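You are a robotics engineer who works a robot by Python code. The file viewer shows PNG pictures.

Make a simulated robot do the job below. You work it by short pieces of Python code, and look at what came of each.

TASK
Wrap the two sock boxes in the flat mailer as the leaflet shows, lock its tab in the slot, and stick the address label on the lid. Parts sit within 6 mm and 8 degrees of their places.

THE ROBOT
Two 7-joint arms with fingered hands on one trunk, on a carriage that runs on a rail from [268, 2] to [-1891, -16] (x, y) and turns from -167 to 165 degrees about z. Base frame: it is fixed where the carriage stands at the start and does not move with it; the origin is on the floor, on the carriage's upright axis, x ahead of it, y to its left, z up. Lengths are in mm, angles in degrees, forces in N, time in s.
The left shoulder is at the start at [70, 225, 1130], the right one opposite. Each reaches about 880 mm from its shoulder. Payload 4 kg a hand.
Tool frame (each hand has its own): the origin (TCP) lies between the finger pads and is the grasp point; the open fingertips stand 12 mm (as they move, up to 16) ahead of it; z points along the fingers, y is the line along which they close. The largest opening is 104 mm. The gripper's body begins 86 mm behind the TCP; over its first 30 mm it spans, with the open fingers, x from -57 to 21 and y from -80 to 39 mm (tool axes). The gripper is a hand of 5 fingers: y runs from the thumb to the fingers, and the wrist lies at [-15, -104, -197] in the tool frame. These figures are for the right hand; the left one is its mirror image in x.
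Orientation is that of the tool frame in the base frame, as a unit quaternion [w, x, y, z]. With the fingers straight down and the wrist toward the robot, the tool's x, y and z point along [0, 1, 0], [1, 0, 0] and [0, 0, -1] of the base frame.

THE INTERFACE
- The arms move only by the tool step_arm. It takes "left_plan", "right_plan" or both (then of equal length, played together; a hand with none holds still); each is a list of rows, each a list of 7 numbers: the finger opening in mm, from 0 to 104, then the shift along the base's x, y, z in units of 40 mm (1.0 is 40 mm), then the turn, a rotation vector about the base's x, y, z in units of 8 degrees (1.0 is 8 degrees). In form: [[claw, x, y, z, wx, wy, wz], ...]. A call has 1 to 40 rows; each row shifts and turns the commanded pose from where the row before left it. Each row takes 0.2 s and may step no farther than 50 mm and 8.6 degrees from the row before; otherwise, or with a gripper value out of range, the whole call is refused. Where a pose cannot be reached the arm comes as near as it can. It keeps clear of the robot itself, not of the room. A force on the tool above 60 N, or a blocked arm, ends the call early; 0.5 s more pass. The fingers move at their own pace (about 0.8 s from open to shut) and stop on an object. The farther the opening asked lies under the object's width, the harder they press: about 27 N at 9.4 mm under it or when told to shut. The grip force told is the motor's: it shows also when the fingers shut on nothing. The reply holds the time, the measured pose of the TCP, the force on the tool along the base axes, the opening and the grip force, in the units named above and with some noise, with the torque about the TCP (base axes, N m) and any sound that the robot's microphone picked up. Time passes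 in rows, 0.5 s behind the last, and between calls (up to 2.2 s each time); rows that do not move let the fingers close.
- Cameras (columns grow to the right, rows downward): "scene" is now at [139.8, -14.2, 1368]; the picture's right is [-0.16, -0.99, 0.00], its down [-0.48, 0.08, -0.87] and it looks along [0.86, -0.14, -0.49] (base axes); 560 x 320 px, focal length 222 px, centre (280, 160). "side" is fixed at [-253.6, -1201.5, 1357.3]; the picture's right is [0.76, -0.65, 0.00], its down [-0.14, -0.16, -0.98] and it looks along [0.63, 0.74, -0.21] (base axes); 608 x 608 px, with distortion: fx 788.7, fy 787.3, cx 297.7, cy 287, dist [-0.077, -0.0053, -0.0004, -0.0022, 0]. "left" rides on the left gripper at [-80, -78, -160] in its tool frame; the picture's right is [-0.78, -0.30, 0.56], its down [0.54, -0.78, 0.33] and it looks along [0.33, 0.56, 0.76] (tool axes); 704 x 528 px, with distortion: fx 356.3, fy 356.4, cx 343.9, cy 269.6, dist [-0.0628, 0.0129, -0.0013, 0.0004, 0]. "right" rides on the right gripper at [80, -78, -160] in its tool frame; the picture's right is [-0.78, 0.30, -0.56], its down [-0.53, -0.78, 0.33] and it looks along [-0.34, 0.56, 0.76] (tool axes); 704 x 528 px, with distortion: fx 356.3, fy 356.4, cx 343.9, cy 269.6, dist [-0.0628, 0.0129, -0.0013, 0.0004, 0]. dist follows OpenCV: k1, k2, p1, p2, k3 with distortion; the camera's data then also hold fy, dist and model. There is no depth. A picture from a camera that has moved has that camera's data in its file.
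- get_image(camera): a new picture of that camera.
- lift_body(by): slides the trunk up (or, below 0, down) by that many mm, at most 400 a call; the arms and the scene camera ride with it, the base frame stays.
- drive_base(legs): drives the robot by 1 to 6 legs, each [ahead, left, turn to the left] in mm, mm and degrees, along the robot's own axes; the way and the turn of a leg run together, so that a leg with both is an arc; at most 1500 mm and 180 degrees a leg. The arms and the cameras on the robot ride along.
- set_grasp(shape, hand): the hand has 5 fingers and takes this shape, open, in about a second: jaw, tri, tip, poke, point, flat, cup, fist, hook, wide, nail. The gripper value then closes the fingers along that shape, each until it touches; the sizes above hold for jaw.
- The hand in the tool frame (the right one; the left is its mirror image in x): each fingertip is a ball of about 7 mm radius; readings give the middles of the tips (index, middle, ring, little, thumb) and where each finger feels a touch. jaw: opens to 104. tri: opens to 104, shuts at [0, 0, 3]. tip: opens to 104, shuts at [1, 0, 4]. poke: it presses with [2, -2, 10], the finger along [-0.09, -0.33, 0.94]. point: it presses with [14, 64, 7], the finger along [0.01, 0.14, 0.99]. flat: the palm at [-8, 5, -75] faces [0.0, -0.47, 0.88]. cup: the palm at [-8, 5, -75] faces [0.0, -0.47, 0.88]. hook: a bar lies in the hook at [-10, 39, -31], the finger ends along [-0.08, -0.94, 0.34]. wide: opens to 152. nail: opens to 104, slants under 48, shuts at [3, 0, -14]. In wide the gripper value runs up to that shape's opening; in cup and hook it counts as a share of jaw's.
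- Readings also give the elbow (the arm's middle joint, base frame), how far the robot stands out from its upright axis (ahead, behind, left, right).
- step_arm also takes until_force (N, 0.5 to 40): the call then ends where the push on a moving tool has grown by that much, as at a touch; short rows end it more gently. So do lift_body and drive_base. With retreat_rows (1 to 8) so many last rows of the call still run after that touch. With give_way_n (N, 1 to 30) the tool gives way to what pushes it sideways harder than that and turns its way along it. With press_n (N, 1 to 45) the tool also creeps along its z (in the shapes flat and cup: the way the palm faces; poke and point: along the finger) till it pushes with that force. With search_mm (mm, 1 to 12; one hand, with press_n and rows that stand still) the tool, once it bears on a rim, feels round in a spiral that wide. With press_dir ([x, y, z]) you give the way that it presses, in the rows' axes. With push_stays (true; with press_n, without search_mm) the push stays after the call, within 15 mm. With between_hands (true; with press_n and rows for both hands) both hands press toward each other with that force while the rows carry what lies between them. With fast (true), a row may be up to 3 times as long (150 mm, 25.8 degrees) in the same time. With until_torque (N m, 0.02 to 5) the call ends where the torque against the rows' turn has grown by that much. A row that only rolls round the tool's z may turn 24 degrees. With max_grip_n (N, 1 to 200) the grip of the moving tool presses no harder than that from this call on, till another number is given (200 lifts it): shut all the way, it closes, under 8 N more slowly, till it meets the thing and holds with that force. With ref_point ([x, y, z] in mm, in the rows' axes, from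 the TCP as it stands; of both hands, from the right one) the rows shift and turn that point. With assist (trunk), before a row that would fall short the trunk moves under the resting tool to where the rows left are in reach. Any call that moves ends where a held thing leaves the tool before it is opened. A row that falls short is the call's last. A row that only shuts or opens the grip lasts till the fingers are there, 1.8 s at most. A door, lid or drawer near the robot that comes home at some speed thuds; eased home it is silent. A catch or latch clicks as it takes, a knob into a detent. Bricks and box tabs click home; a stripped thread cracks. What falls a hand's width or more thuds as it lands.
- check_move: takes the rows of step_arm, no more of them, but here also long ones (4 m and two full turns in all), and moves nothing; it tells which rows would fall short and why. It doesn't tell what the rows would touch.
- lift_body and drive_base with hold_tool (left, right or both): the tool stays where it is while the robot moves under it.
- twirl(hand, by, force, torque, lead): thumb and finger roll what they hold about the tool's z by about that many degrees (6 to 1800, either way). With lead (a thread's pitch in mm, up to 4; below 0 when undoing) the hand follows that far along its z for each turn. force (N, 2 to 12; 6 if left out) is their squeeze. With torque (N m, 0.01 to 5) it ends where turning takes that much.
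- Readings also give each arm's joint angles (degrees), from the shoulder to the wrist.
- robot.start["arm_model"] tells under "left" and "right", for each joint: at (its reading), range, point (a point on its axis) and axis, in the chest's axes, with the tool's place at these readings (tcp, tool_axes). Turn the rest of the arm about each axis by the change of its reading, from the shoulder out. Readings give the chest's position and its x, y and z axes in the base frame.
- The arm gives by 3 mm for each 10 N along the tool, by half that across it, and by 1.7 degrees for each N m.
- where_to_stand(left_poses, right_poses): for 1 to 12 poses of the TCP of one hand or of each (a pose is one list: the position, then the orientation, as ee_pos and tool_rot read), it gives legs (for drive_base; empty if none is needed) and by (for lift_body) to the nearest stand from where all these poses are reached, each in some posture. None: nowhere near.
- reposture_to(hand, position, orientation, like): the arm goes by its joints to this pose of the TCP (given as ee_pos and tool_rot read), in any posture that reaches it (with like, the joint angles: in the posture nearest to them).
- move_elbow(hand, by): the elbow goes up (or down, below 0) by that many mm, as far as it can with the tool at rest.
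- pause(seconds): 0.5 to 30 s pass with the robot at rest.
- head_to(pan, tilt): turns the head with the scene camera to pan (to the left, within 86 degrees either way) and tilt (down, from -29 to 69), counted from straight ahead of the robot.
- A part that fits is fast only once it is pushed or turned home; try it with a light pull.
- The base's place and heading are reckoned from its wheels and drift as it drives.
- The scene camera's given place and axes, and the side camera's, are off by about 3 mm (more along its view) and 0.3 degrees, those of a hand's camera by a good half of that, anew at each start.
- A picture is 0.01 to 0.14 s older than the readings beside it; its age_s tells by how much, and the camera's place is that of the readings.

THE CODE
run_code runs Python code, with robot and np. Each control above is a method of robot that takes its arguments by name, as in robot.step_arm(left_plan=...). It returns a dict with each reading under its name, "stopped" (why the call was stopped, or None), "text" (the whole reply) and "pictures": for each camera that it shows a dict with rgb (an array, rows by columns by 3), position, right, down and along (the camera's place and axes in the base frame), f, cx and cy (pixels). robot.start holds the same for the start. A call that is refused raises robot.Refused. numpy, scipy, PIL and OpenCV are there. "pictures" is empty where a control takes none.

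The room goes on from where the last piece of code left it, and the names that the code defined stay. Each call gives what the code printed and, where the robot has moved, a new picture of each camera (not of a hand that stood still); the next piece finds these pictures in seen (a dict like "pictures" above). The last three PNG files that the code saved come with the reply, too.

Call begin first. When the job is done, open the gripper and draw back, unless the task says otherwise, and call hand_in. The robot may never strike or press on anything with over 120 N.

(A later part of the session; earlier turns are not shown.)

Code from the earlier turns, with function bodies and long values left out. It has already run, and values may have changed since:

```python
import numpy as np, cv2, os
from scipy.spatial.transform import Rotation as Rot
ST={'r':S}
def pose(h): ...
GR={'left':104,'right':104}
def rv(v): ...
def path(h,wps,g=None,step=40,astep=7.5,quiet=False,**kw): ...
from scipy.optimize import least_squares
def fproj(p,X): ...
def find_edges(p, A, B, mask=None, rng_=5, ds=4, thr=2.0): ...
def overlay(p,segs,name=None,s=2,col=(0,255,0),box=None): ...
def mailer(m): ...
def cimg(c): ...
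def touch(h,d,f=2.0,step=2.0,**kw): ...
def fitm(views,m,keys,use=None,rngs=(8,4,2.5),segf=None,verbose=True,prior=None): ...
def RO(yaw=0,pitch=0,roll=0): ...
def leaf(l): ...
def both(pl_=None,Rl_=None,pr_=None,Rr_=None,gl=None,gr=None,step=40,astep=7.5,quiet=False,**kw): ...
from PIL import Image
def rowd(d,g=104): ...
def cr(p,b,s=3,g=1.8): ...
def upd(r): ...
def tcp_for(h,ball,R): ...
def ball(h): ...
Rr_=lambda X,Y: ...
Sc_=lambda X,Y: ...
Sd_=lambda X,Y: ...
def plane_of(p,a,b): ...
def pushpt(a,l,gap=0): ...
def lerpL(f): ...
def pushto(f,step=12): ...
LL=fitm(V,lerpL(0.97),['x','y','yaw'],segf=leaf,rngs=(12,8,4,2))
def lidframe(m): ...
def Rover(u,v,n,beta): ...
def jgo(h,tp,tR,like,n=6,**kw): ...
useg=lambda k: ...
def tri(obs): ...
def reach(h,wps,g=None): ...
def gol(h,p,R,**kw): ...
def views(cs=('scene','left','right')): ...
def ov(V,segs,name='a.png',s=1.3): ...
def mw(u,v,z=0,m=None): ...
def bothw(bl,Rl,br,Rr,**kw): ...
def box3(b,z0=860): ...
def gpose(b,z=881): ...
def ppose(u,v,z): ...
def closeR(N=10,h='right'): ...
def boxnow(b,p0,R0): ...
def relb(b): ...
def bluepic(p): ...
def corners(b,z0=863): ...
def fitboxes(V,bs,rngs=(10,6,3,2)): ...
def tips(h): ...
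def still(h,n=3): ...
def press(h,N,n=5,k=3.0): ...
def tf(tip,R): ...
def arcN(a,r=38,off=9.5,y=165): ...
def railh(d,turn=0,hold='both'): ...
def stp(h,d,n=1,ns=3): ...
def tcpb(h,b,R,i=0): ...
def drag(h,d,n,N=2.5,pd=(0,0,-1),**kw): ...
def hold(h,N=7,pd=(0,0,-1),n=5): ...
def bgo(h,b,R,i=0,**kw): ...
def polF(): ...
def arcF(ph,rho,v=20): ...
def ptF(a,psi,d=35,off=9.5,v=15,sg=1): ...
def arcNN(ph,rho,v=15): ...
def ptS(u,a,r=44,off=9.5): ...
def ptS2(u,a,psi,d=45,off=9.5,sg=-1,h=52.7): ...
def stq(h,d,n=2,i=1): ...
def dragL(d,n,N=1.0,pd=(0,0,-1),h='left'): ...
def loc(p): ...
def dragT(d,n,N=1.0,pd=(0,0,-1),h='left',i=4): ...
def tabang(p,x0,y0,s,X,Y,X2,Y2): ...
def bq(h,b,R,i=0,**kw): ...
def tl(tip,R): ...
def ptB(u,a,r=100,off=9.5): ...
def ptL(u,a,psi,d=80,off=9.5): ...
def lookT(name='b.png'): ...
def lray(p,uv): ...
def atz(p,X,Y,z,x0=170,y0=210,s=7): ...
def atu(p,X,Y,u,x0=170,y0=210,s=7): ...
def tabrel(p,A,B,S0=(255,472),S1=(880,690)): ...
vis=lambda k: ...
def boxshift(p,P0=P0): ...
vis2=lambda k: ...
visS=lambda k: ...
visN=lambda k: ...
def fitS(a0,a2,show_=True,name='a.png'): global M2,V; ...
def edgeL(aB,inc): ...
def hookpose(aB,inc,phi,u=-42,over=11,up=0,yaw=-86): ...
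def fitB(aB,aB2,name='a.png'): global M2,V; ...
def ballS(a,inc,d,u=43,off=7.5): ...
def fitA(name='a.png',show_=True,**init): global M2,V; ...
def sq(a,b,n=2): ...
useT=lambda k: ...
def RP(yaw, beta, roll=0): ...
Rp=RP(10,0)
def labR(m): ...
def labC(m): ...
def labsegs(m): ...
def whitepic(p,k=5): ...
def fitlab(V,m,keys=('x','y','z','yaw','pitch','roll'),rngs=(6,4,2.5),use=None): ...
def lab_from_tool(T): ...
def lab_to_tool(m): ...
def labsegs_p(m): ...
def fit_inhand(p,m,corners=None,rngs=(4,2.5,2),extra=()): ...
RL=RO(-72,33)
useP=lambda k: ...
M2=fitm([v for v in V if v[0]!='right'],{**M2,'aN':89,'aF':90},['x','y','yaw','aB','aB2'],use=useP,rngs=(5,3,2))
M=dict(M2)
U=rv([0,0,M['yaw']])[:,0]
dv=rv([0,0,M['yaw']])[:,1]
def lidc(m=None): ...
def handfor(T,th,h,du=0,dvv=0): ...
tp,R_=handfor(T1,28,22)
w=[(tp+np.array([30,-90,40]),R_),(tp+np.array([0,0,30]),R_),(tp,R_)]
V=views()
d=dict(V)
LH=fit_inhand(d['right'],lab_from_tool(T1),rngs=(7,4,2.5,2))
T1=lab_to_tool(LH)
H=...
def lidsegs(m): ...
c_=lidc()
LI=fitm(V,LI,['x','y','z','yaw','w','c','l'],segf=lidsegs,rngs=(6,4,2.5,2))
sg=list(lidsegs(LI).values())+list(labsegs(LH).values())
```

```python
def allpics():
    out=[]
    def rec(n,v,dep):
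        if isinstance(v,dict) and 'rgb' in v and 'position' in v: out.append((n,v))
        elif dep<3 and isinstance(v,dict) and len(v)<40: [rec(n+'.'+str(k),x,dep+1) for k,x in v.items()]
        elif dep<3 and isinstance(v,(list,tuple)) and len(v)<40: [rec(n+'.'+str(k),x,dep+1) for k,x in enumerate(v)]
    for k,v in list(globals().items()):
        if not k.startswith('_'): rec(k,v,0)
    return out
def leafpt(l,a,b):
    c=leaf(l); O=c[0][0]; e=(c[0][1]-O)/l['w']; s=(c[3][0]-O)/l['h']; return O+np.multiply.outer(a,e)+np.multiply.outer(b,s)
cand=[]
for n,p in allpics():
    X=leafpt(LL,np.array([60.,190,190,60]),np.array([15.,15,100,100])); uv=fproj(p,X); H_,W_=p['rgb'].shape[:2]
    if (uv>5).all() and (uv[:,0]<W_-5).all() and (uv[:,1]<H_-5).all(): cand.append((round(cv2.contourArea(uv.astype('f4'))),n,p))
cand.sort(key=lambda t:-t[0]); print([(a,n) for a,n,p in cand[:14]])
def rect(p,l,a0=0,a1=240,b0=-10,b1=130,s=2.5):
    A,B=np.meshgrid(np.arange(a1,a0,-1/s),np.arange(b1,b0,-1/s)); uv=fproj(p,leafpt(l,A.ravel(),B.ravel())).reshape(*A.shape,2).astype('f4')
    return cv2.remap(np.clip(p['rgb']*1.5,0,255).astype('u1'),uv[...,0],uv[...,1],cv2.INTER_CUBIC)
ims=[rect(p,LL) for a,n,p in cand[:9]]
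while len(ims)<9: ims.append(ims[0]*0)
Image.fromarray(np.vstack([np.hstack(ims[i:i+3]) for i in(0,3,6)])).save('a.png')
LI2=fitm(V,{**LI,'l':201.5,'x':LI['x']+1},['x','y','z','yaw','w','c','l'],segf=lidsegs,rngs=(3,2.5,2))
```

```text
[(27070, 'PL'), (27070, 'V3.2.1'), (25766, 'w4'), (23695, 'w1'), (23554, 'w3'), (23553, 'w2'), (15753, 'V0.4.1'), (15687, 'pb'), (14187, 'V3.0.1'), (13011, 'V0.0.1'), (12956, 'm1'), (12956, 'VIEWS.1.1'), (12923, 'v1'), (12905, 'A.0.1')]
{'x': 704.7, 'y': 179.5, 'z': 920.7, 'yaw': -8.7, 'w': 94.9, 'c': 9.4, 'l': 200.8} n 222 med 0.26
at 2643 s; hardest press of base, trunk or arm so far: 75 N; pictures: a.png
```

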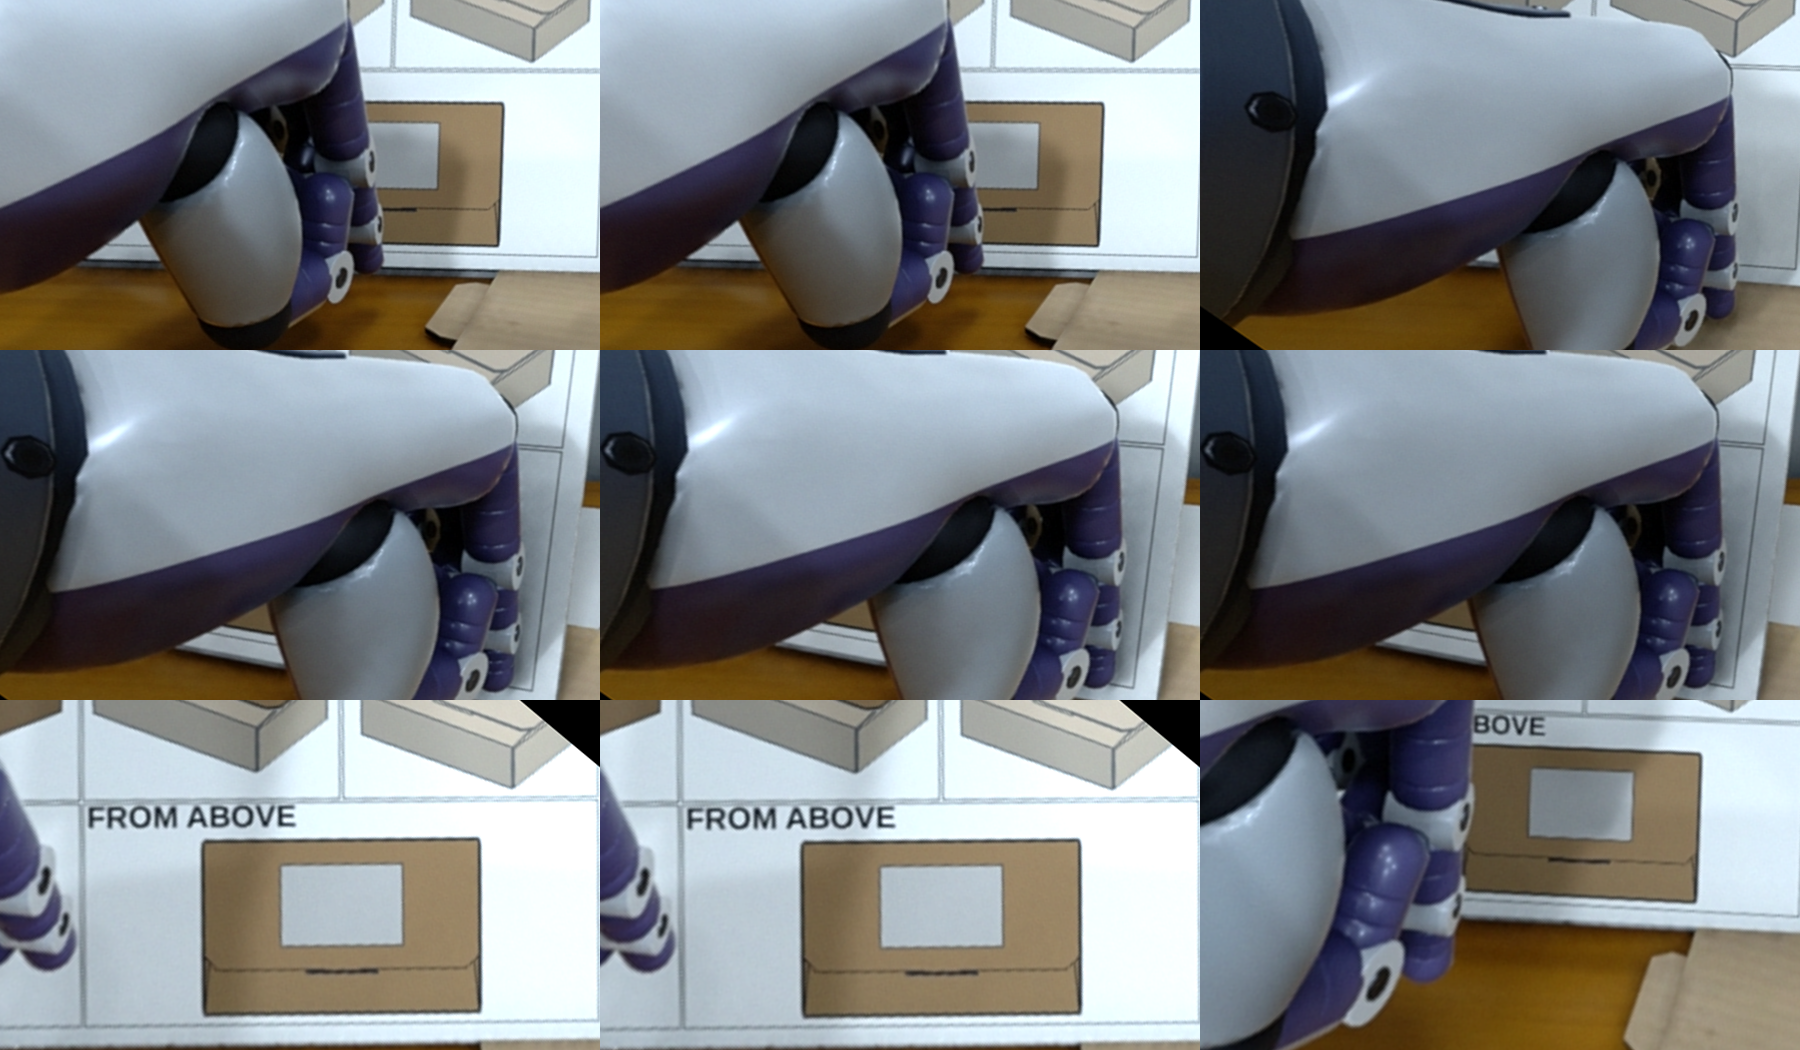

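```python
LI=dict(LI2)
LIr=fitm([v for v in V if v[0]=='right'],LI,['x','y','z','yaw'],segf=lidsegs,rngs=(4,3,2))
LIl=fitm([v for v in V if v[0]=='left'],LI,['x','y','z','yaw'],segf=lidsegs,rngs=(3,2))
def lrel(X,m): return (labR(m).T@(np.array(X)-np.array([m['x'],m['y'],m['z']]))).round(1)
def lw(a,b,c,m): return np.array([m['x'],m['y'],m['z']])+labR(m)@np.array([a,b,c],float)
def handfor2(T,th,h,m,du=0,dvv=0):
    Rl=labR(m)@rv([0,th,0]); O=lw(45.2+du,dvv,h,m)-Rl[:,0]*45.3; R_=Rl@T[1].T; return O-R_@T[0],R_
print('label corners rel lid (right cam)',[lrel(c,LIr) for c in labC(LH)])
tp,R_=handfor2(T1,26,7,LIr)
pl,Rl_=pose('left')
bl=lw(39,0,34,LIl)
assert reach('left',[(tcp_for('left',bl,RL),RL)]) and reach('right',[(tp,R_)])
both(tcp_for('left',bl,RL),RL,tp,R_,step=14,quiet=True)
def relcheck(name='a.png'):
    global V,d,LH,T1,LIr,LIl,LHl
    V=views(); d=dict(V)
    LH=fit_inhand(d['right'],lab_from_tool(T1),rngs=(5,3,2)); T1=lab_to_tool(LH)
    LIr=fitm([v for v in V if v[0]=='right'],LIr,['x','y','z','yaw'],segf=lidsegs,rngs=(4,3,2))
    LIl=fitm([v for v in V if v[0]=='left'],LIl,['x','y','z','yaw'],segf=lidsegs,rngs=(4,3,2))
    print('rel lid (right cam)',[lrel(c,LIr) for c in labC(LH)])
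    Image.fromarray(overlay(d['right'],list(lidsegs(LIr).values())+list(labsegs(LH).values()),s=3,box=(100,90,470,440))).save(name)
    Image.fromarray(overlay(d['left'],list(lidsegs(LIl).values())+list(labsegs(LH).values()),s=3,box=(250,120,704,450))).save('b.png')
relcheck()
```

```text
{'x': 704.3, 'y': 179.5, 'z': 920.9, 'yaw': -8.8} n 68 med 0.23
{'x': 704.9, 'y': 181.3, 'z': 922.4, 'yaw': -8.7} n 88 med 0.23
label corners rel lid (right cam) [array([46.3, 28. , 20.5]), array([ 46.2, -32.6,  20.3]), array([-33.8, -32.6,  62.9]), array([-33.7,  28. ,  63.1])]
{'x': 708.9, 'y': 179.5, 'z': 946.0, 'yaw': -9.6, 'pitch': 25.7, 'roll': -1.2} n 65 med 0.0 tool [ 5.  -4.8 34. ] [ 0.9 -4.   7.3] pin [np.float64(0.005642081948077584)]
{'x': 703.4, 'y': 179.3, 'z': 921.5, 'yaw': -8.7} n 62 med 0.02
{'x': 709.8, 'y': 178.9, 'z': 921.4, 'yaw': -8.7} n 39 med 0.14
rel lid (right cam) [array([46.4, 30.6,  5.1]), array([ 46. , -30. ,   4.7]), array([-35.7, -29.8,  43.9]), array([-35.3,  30.8,  44.4])]
at 2645 s; hardest press of base, trunk or arm so far: 75 N; pictures: scene, right, left, side, a.png, b.png
```

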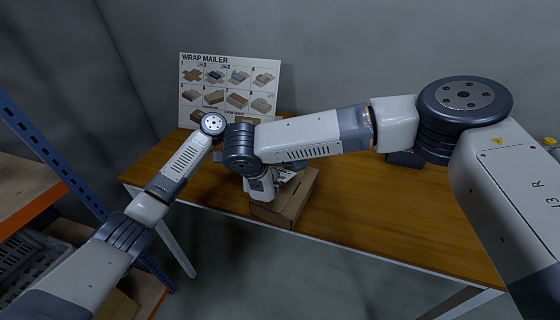

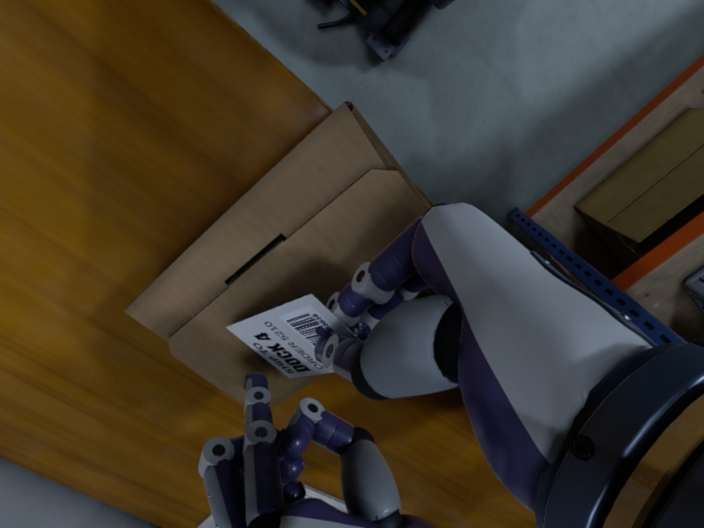

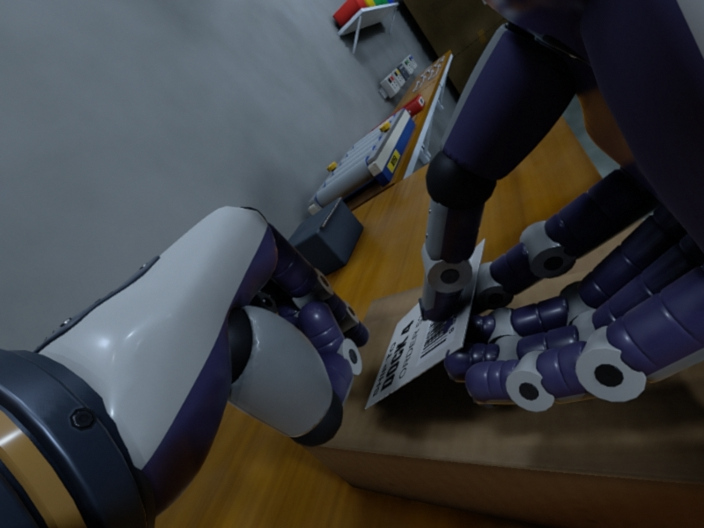

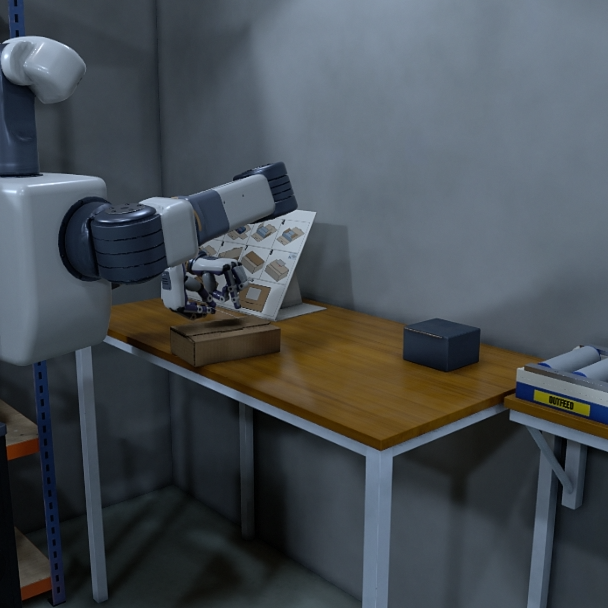

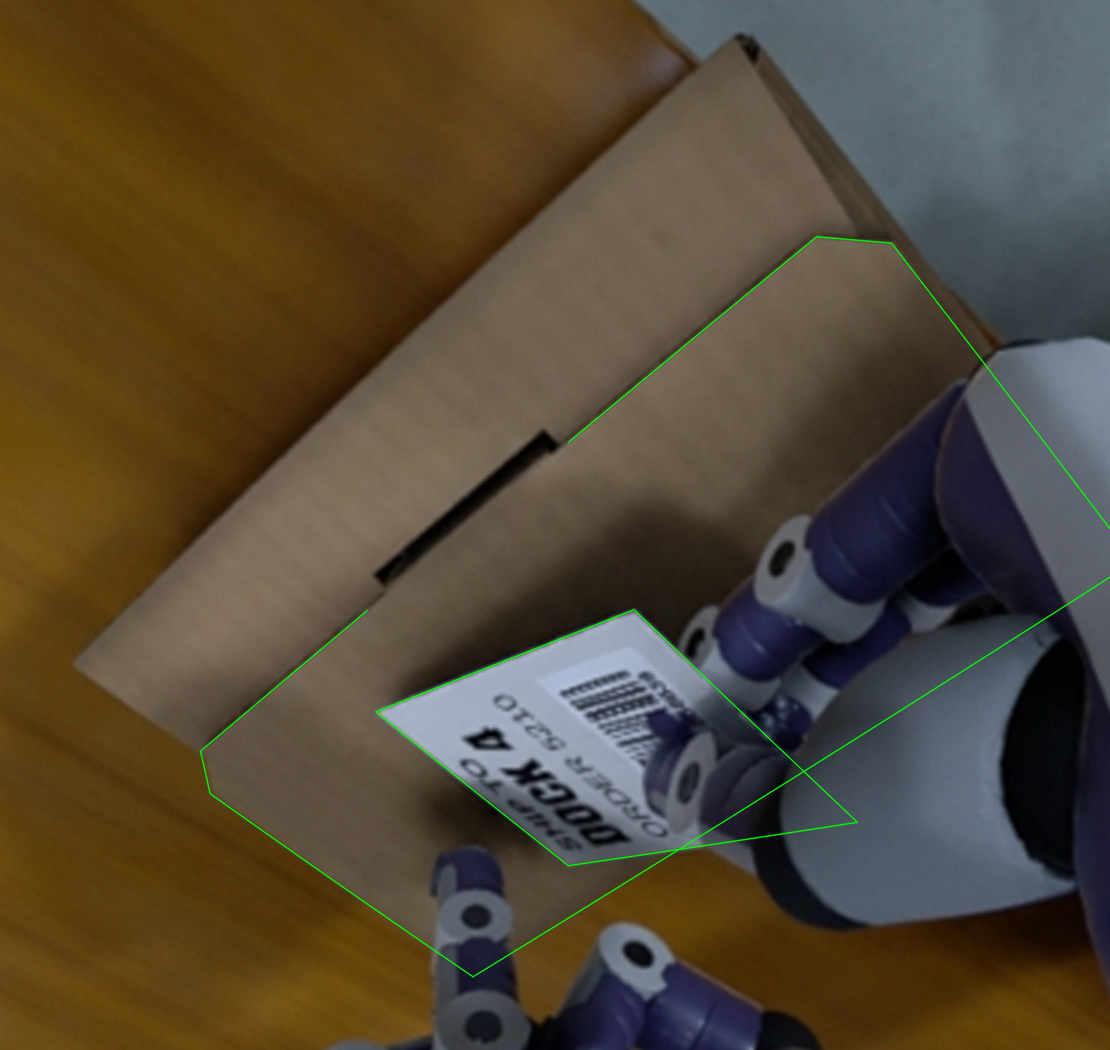

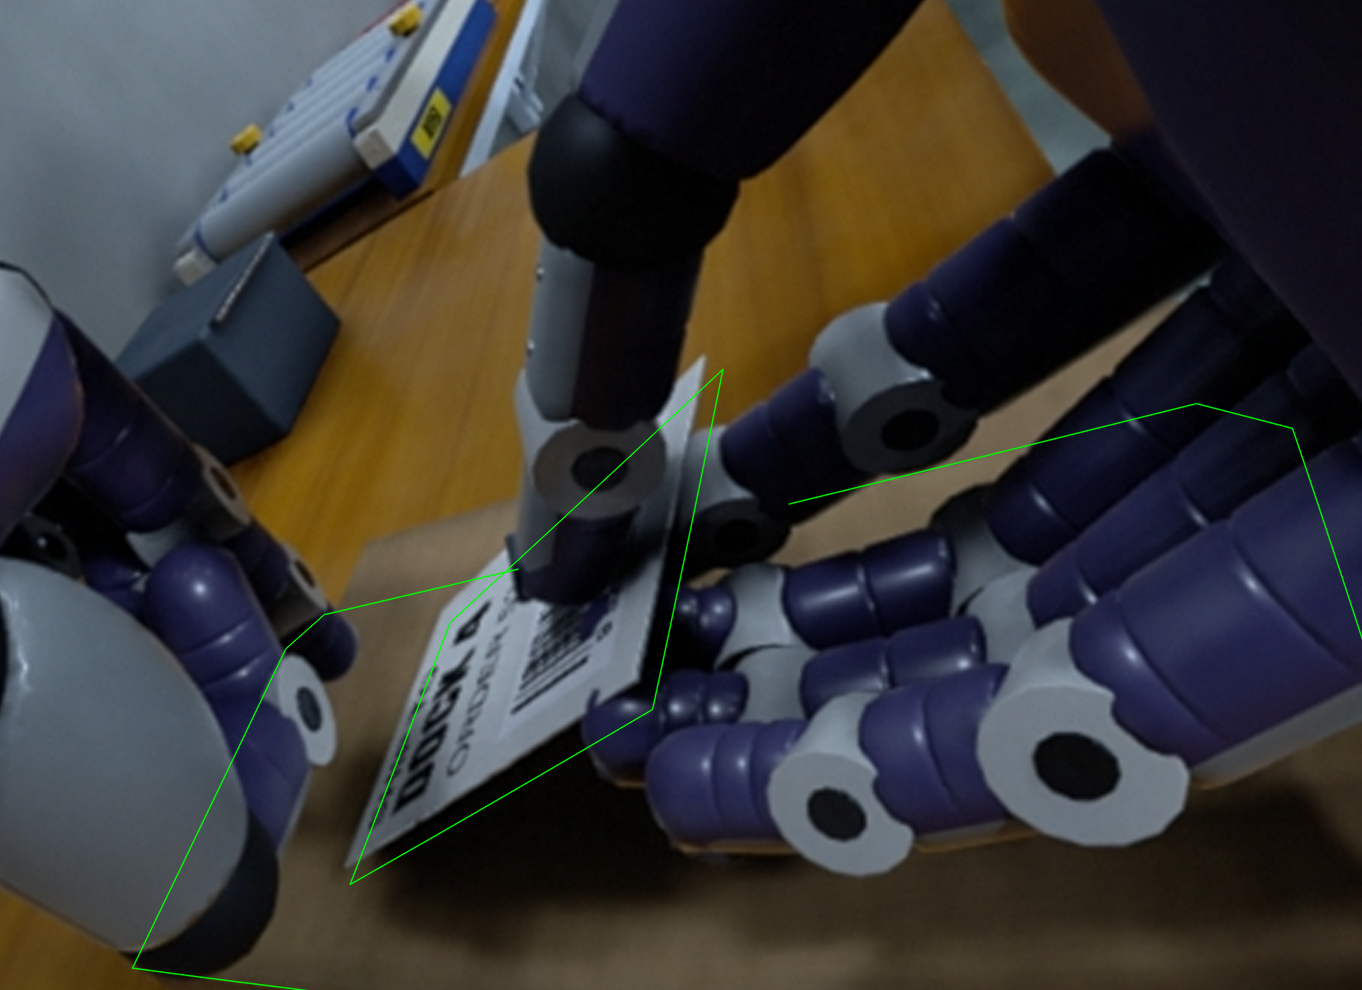

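```python
ST['r'].pop('heard',None)
Ul=labR(LIr)[:,0]; Vl=labR(LIr)[:,1]
r=upd(robot.step_arm(right_plan=[rowd((np.array([0,0,-6.0])-Ul*1.3-Vl*0.2)/4,0)]*4+[rowd((0,0,0),0)]*2)); print(r['stopped'],r['right_mean force'],r.get('heard'))
LIl=dict(LIr); relcheck()
def onlid(p,X,m):
    o=np.array(p['position']); dd=np.array(X)-o; n=labR(m)[:,2]; t=((lw(0,0,0.3,m)-o)@n)/(dd@n); return lrel(o+t*dd,m)
print([onlid(d['right'],c,LIr) for c in labC(LH)[:2]])
```

```text
None [-0.43, 0.12, -0.41] None
{'x': 707.2, 'y': 180.1, 'z': 942.4, 'yaw': -8.7, 'pitch': 26.4, 'roll': -0.6} n 65 med 0.01 tool [ 3.4 -4.3 32.2] [ 1.8 -3.4  7.5] pin [np.float64(0.16786819396073052)]
{'x': 704.4, 'y': 180.2, 'z': 921.7, 'yaw': -8.7} n 64 med 0.04
{'x': 699.1, 'y': 180.4, 'z': 921.2, 'yaw': -8.7} n 37 med 0.11
rel lid (right cam) [array([43.3, 30.6,  1.1]), array([ 43.6, -30. ,   0.1]), array([-37.6, -31. ,  40.3]), array([-37.9,  29.6,  41.3])]
[array([44. , 31.1,  0.3]), array([ 43.4, -30.1,   0.3])]
at 2647 s; hardest press of base, trunk or arm so far: 75 N; pictures: scene, right, side, a.png, b.png
```

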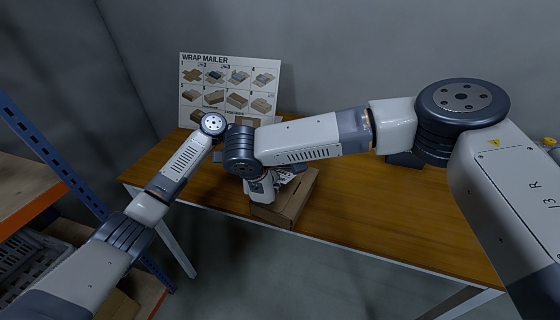

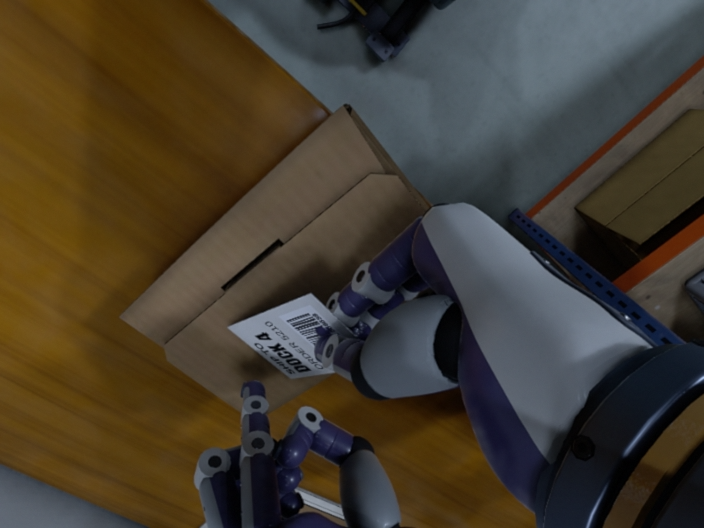

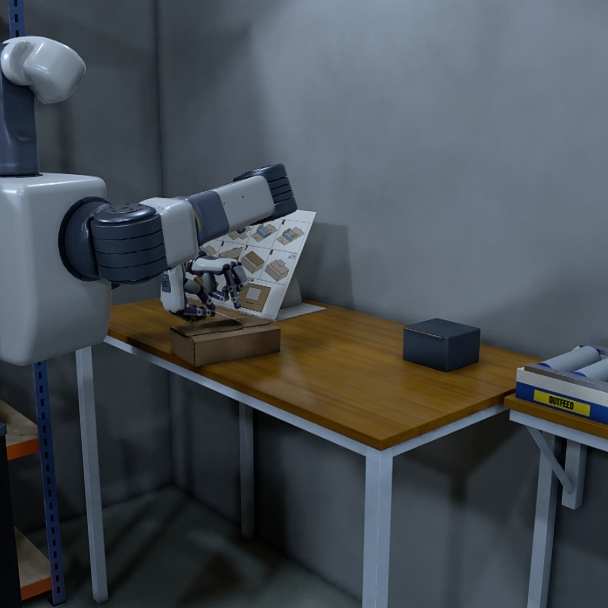

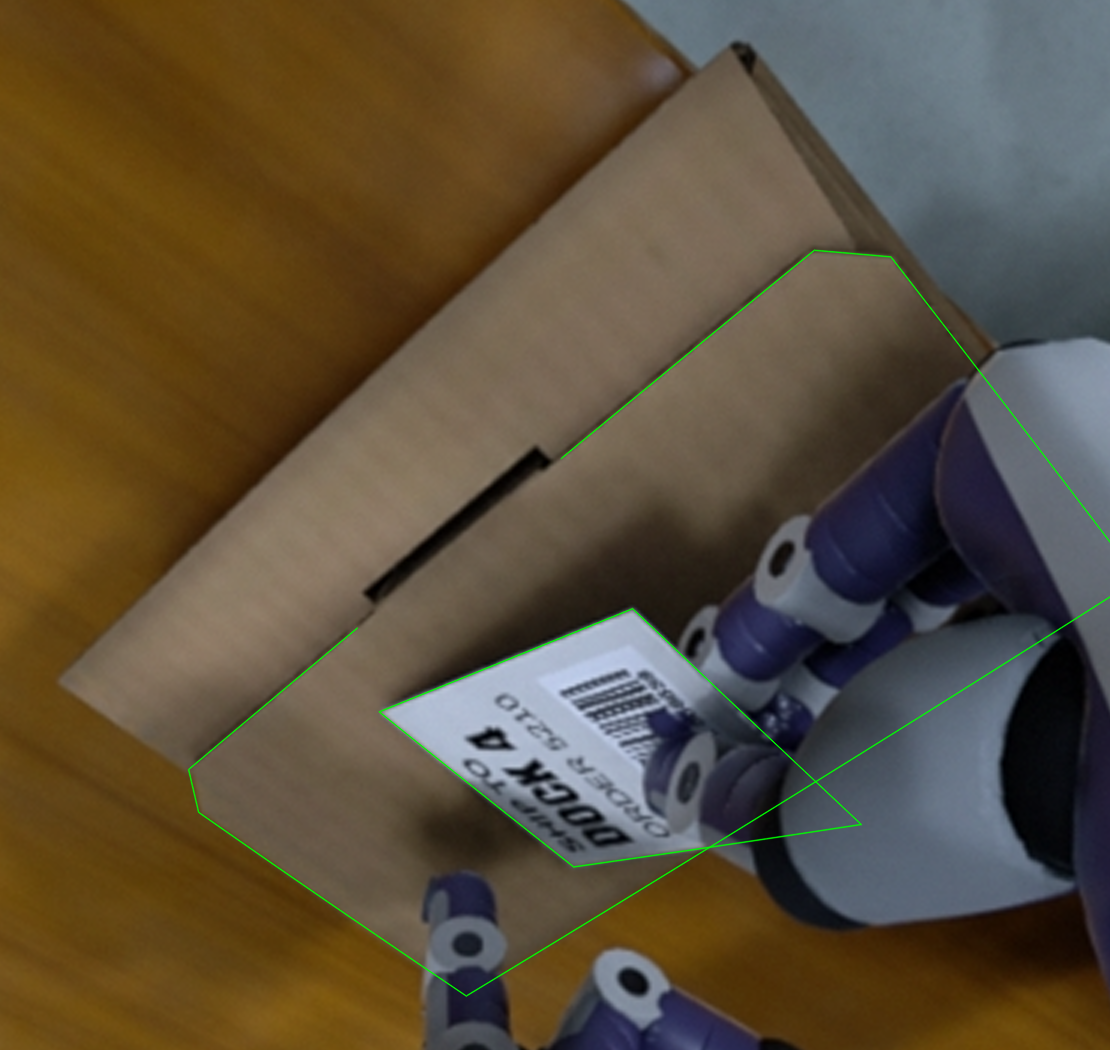

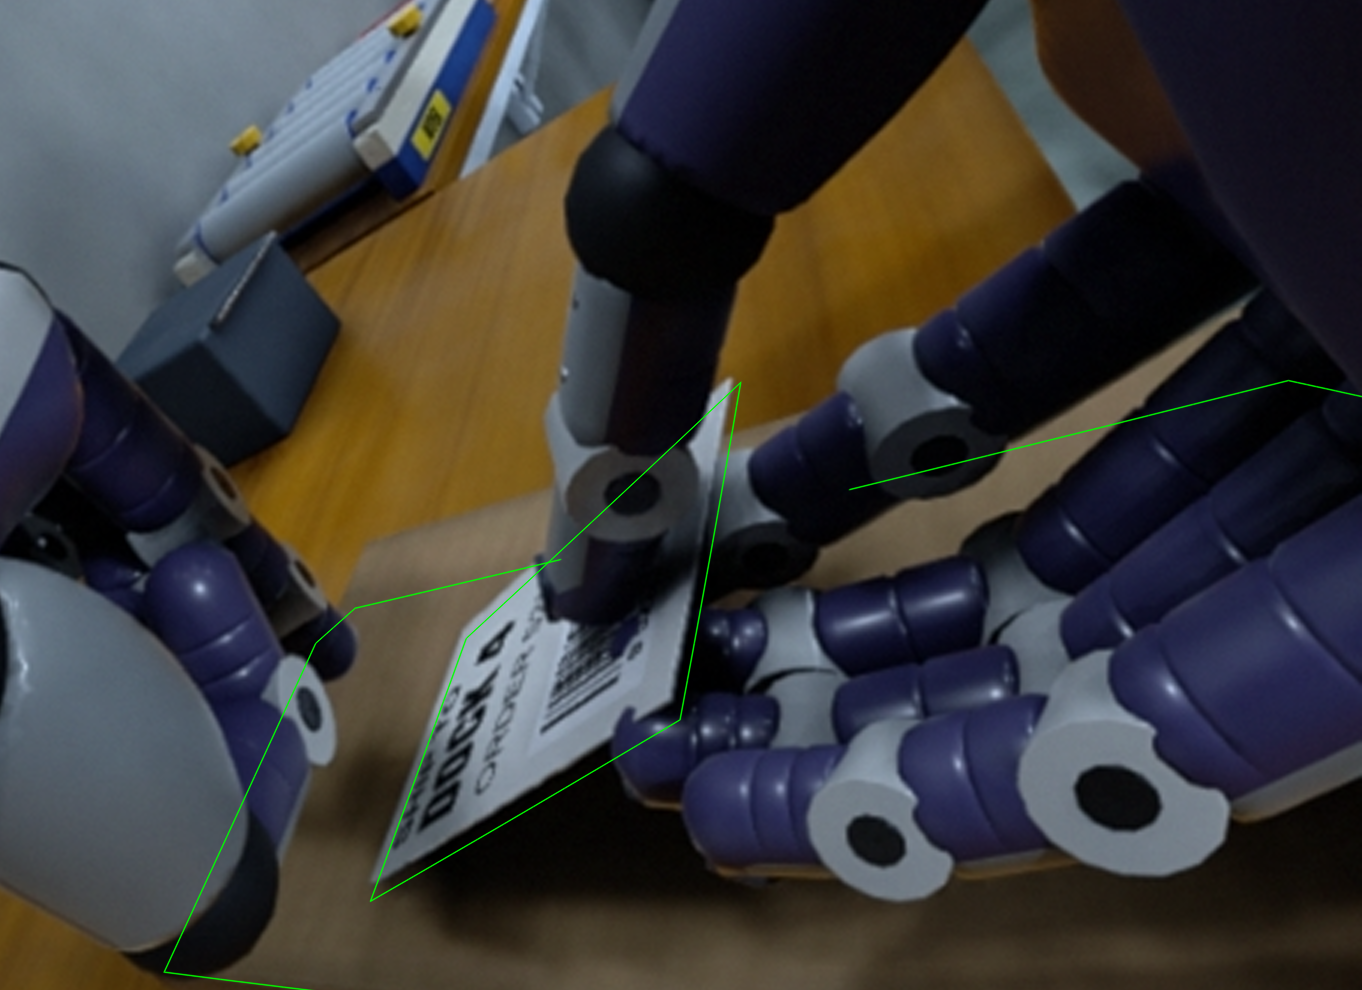

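```python
r=upd(robot.step_arm(right_plan=[rowd((np.array([0,0,-3.5])+Ul*1.5+Vl*0.5)/3,0)]*3+[rowd((0,0,0),0)]*2)); print(r['stopped'],r['right_mean force'],r.get('heard'))
LIl=dict(LIr); relcheck()
print([onlid(d['right'],c,LIr) for c in labC(LH)[:2]])
Image.fromarray(cr(d['left'],(330,290,520,450),6,2.2)).save('b.png')
```

```text
None [-0.1, -0.21, 0.06] None
{'x': 711.3, 'y': 180.5, 'z': 937.5, 'yaw': -9.2, 'pitch': 24.6, 'roll': -0.4} n 65 med 0.02 tool [ 4.6 -5.5 34.8] [ 1. -5.  8.] pin [np.float64(-0.09966791412889552)]
{'x': 704.8, 'y': 179.5, 'z': 921.5, 'yaw': -8.7} n 63 med 0.09
{'x': 708.9, 'y': 178.9, 'z': 921.1, 'yaw': -8.7} n 40 med 0.15
rel lid (right cam) [array([47.7, 32. , -2.1]), array([ 47.3, -28.6,  -3.3]), array([-35.1, -28.9,  34.3]), array([-34.7,  31.7,  35.6])]
[array([45.6, 30.4,  0.3]), array([ 44.2, -29.8,   0.3])]
at 2648 s; hardest press of base, trunk or arm so far: 75 N; pictures: scene, right, side, a.png, b.png
```

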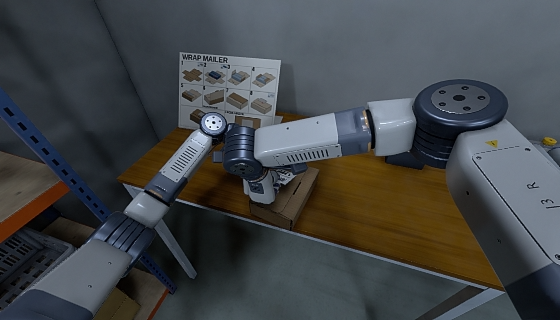

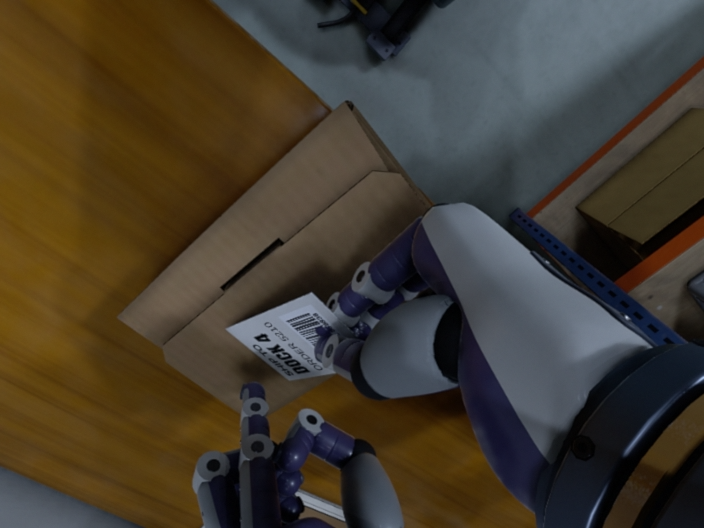

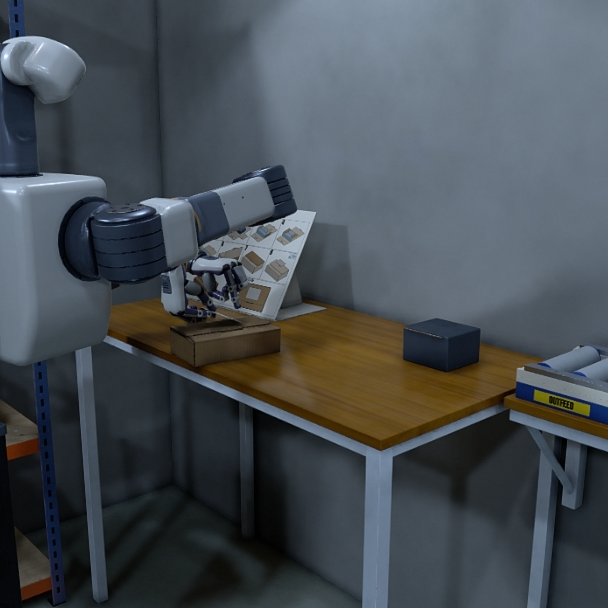

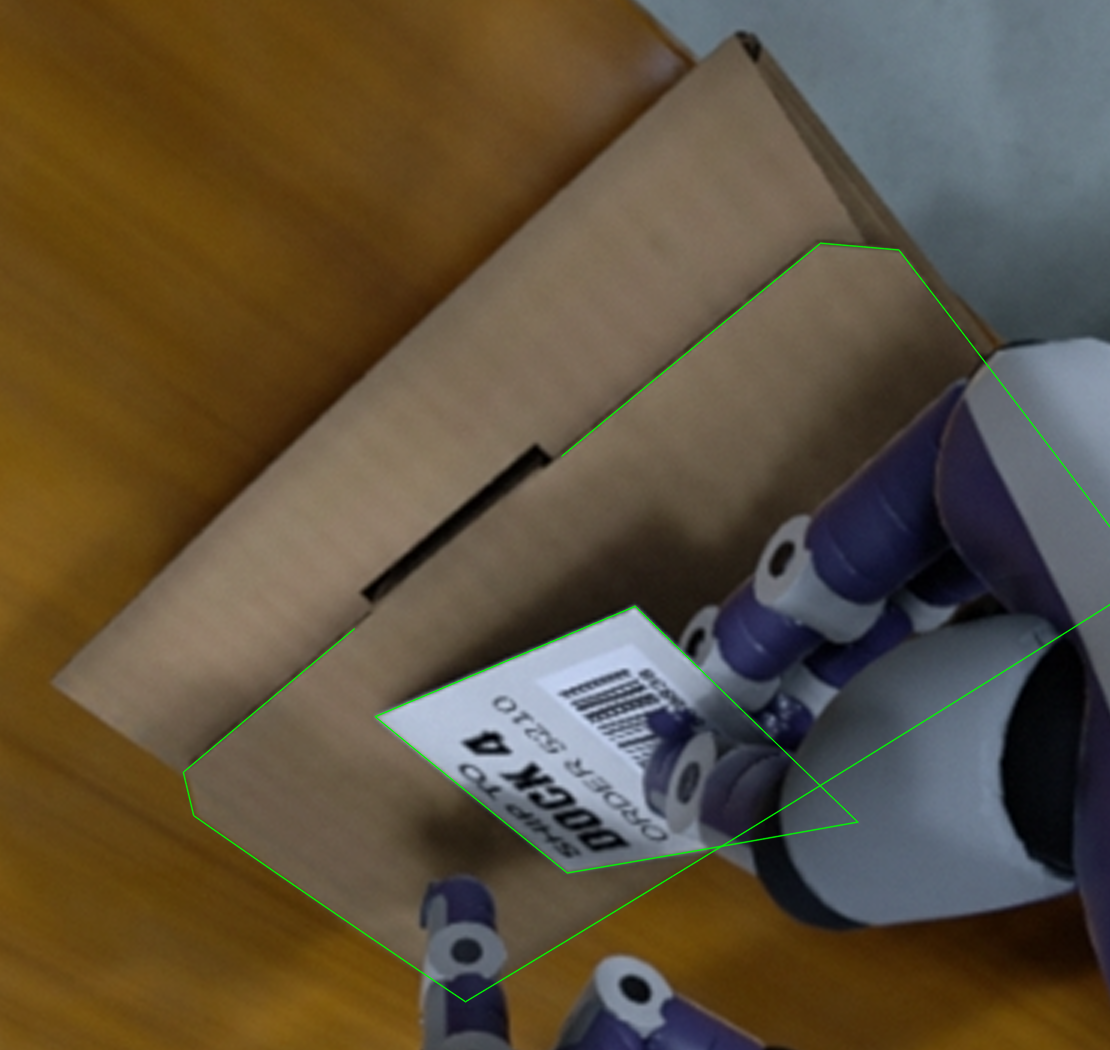

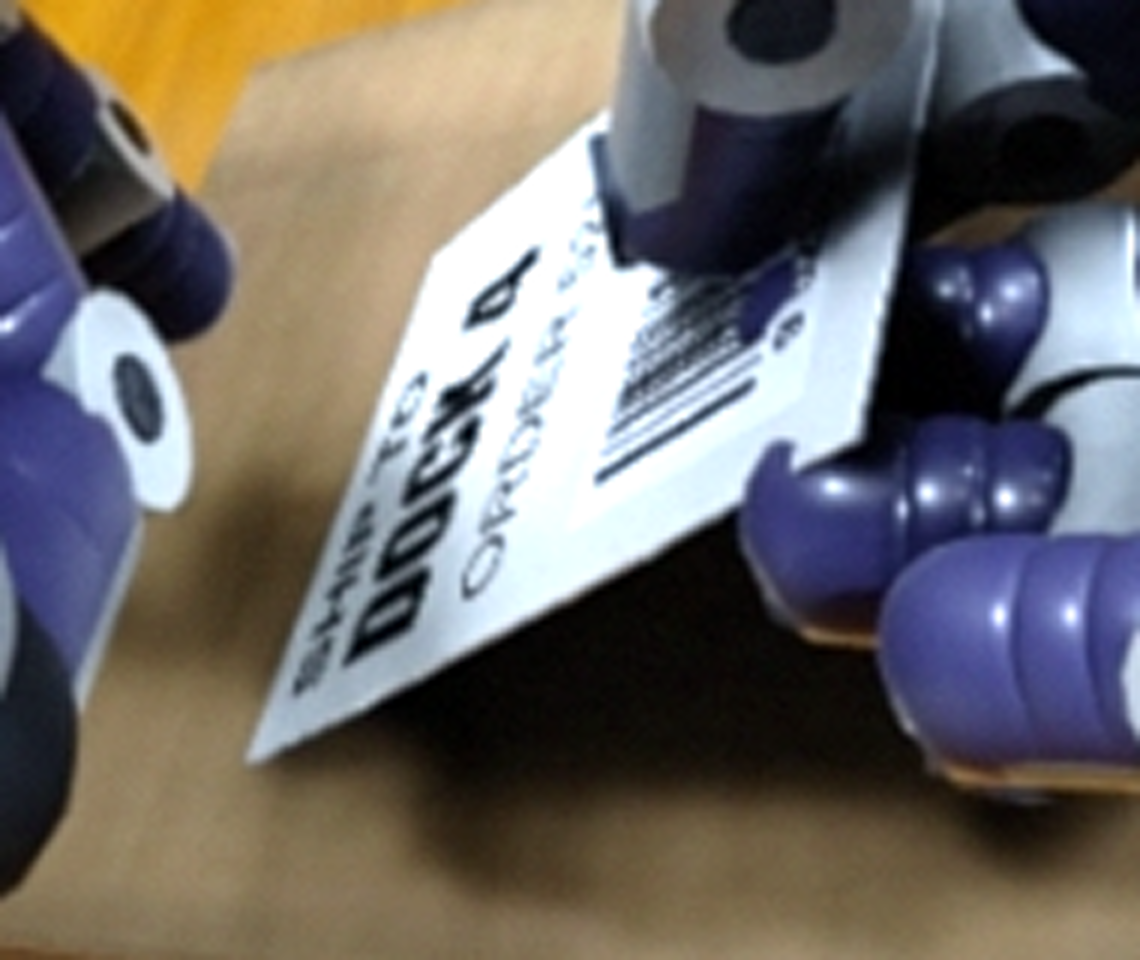

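```python
b=ball('left'); print(lrel(b,LIr),fproj(d['right'],[b]).round(1))
bq('left',lw(37.5,0,19,LIr),RL,step=5)
r=touch('left',(0,0,-16),f=1.5,step=1.0)
print(lrel(ball('left'),LIr),still('left'),still('right'),ST['r'].get('heard'))
V=views(); d=dict(V); print(fproj(d['right'],[ball('left')]).round(1))
Image.fromarray(cr(d['right'],(190,270,400,430),5,1.8)).save('a.png'); Image.fromarray(cr(d['left'],(310,240,520,420),5,2.0)).save('b.png')
```

```text
[38.2  0.4 34. ] [[254.3 390.2]]
   None [-0.   0.2 -0.1] [38.7 16.8 82.4] [None, None, [37.6, 105.2, -22.3], None, None]
t=2653.2 stopped=stopped in row 16 (left hand): the force on the tool changed by as much as was asked; the commanded pose now lies on the row's line, as far along as the tool got
  left p=[743.9, 178.2, 932.3] q=[0.282, 0.947, 0.149, 0.045] F=[1.8, -0.5, 2.3] T=[0.0, -0.01, 0.01] gap=0.2 gf=0.0
  left_touch: [[-3.5, -3.4, 6.3], None, None, None, None]
  right_touch: [[6.1, -1.6, 4.0], [-9.8, -2.2, 3.3], [-26.9, -4.7, -1.1], None, [-0.5, -3.3, 3.4]]
[38.2  2.   9. ] [ 0.9 -0.1  1.6] [-0.1  0.2 -0.1] None
[[264. 361.]]
at 2655 s; hardest press of base, trunk or arm so far: 75 N; pictures: scene, left, side, a.png, b.png
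```

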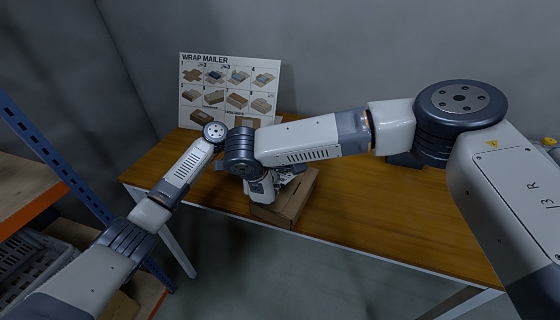

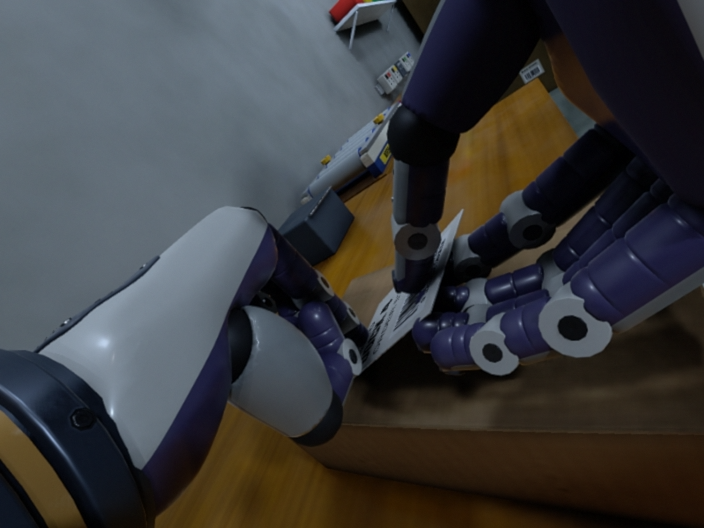

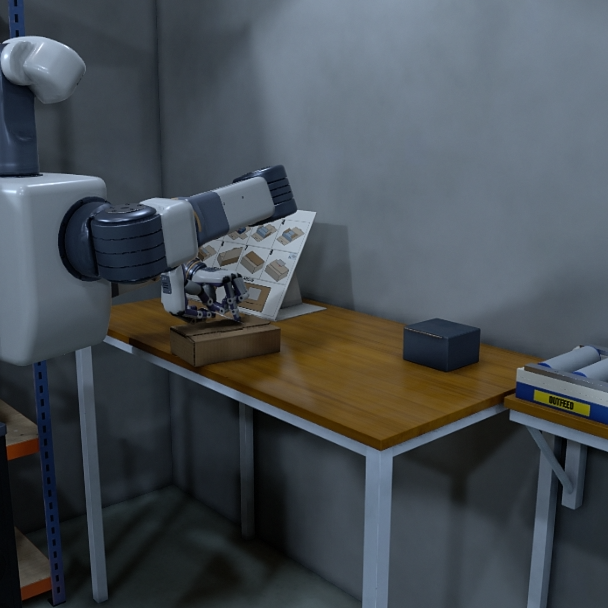

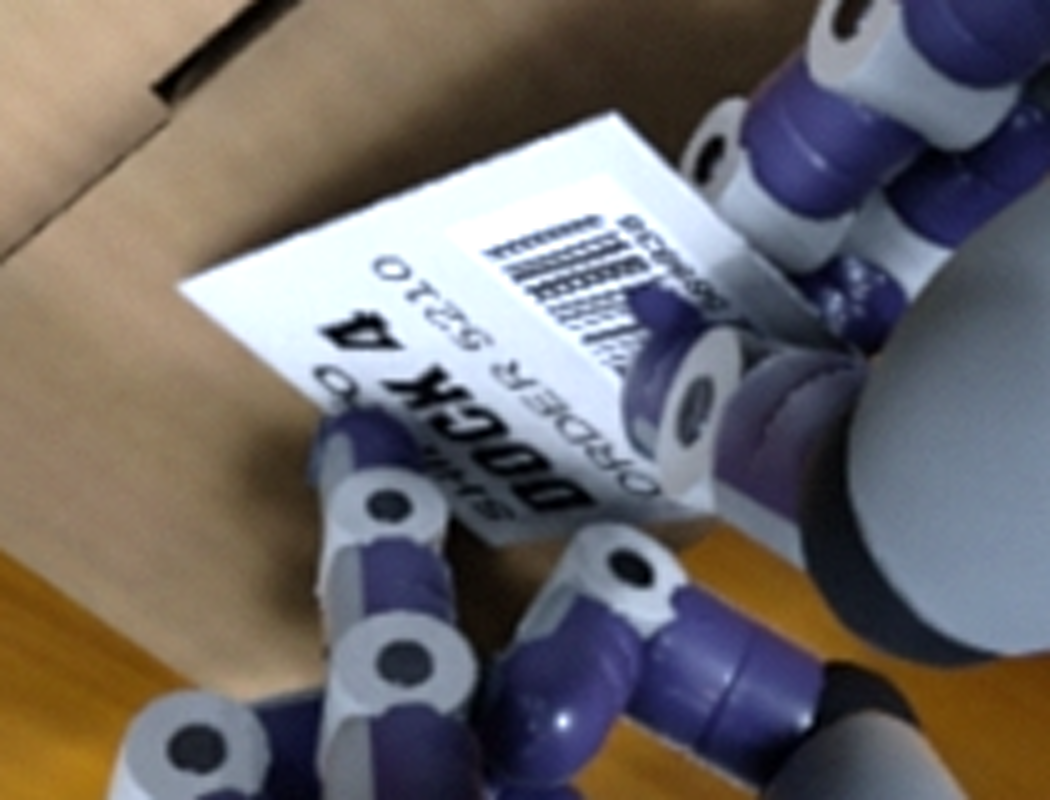

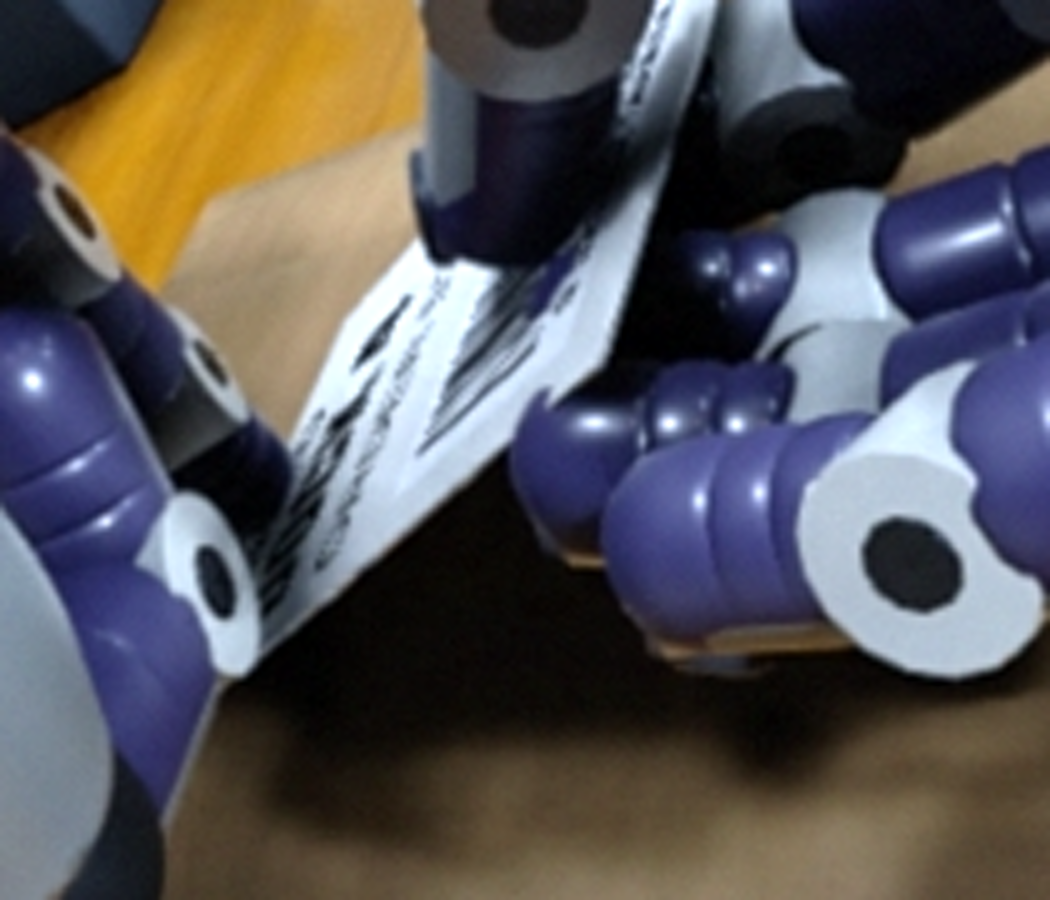

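```python
F=stq('left',Ul*0.8,i=0)
hold('left',2.5,n=3)
GR['right']=12
r=upd(robot.step_arm(right_plan=[rowd((0,0,0),12)]*3)); print(r['stopped'],r['right_finger_gap'],r['right_fingertips'],r.get('right_touch'),r['left_wrist_force'],r.get('heard'))
V=views(); d=dict(V)
Image.fromarray(cr(d['right'],(190,270,400,430),5,1.8)).save('a.png'); Image.fromarray(cr(d['left'],(310,240,520,420),5,2.0)).save('b.png')
```

```text
[ 0.3 -0.2  0.9] [40.  14.2 70.4] [[-5.0, -4.4, 6.9], None, None, None, None]
  hold left None [0.2, -0.9, 2.0] [744.4 172.8 927.6]
None 13.5 [[6.6, 13.3, 4.7], [-11.6, 12.9, 3.2], [-27.4, 14.2, 0.1], [-42.5, 14.4, -12.0], [0.7, -13.9, 3.6]] None [0.3, -1.7, 3.3] None
at 2659 s; hardest press of base, trunk or arm so far: 75 N; pictures: scene, right, side, a.png, b.png
```

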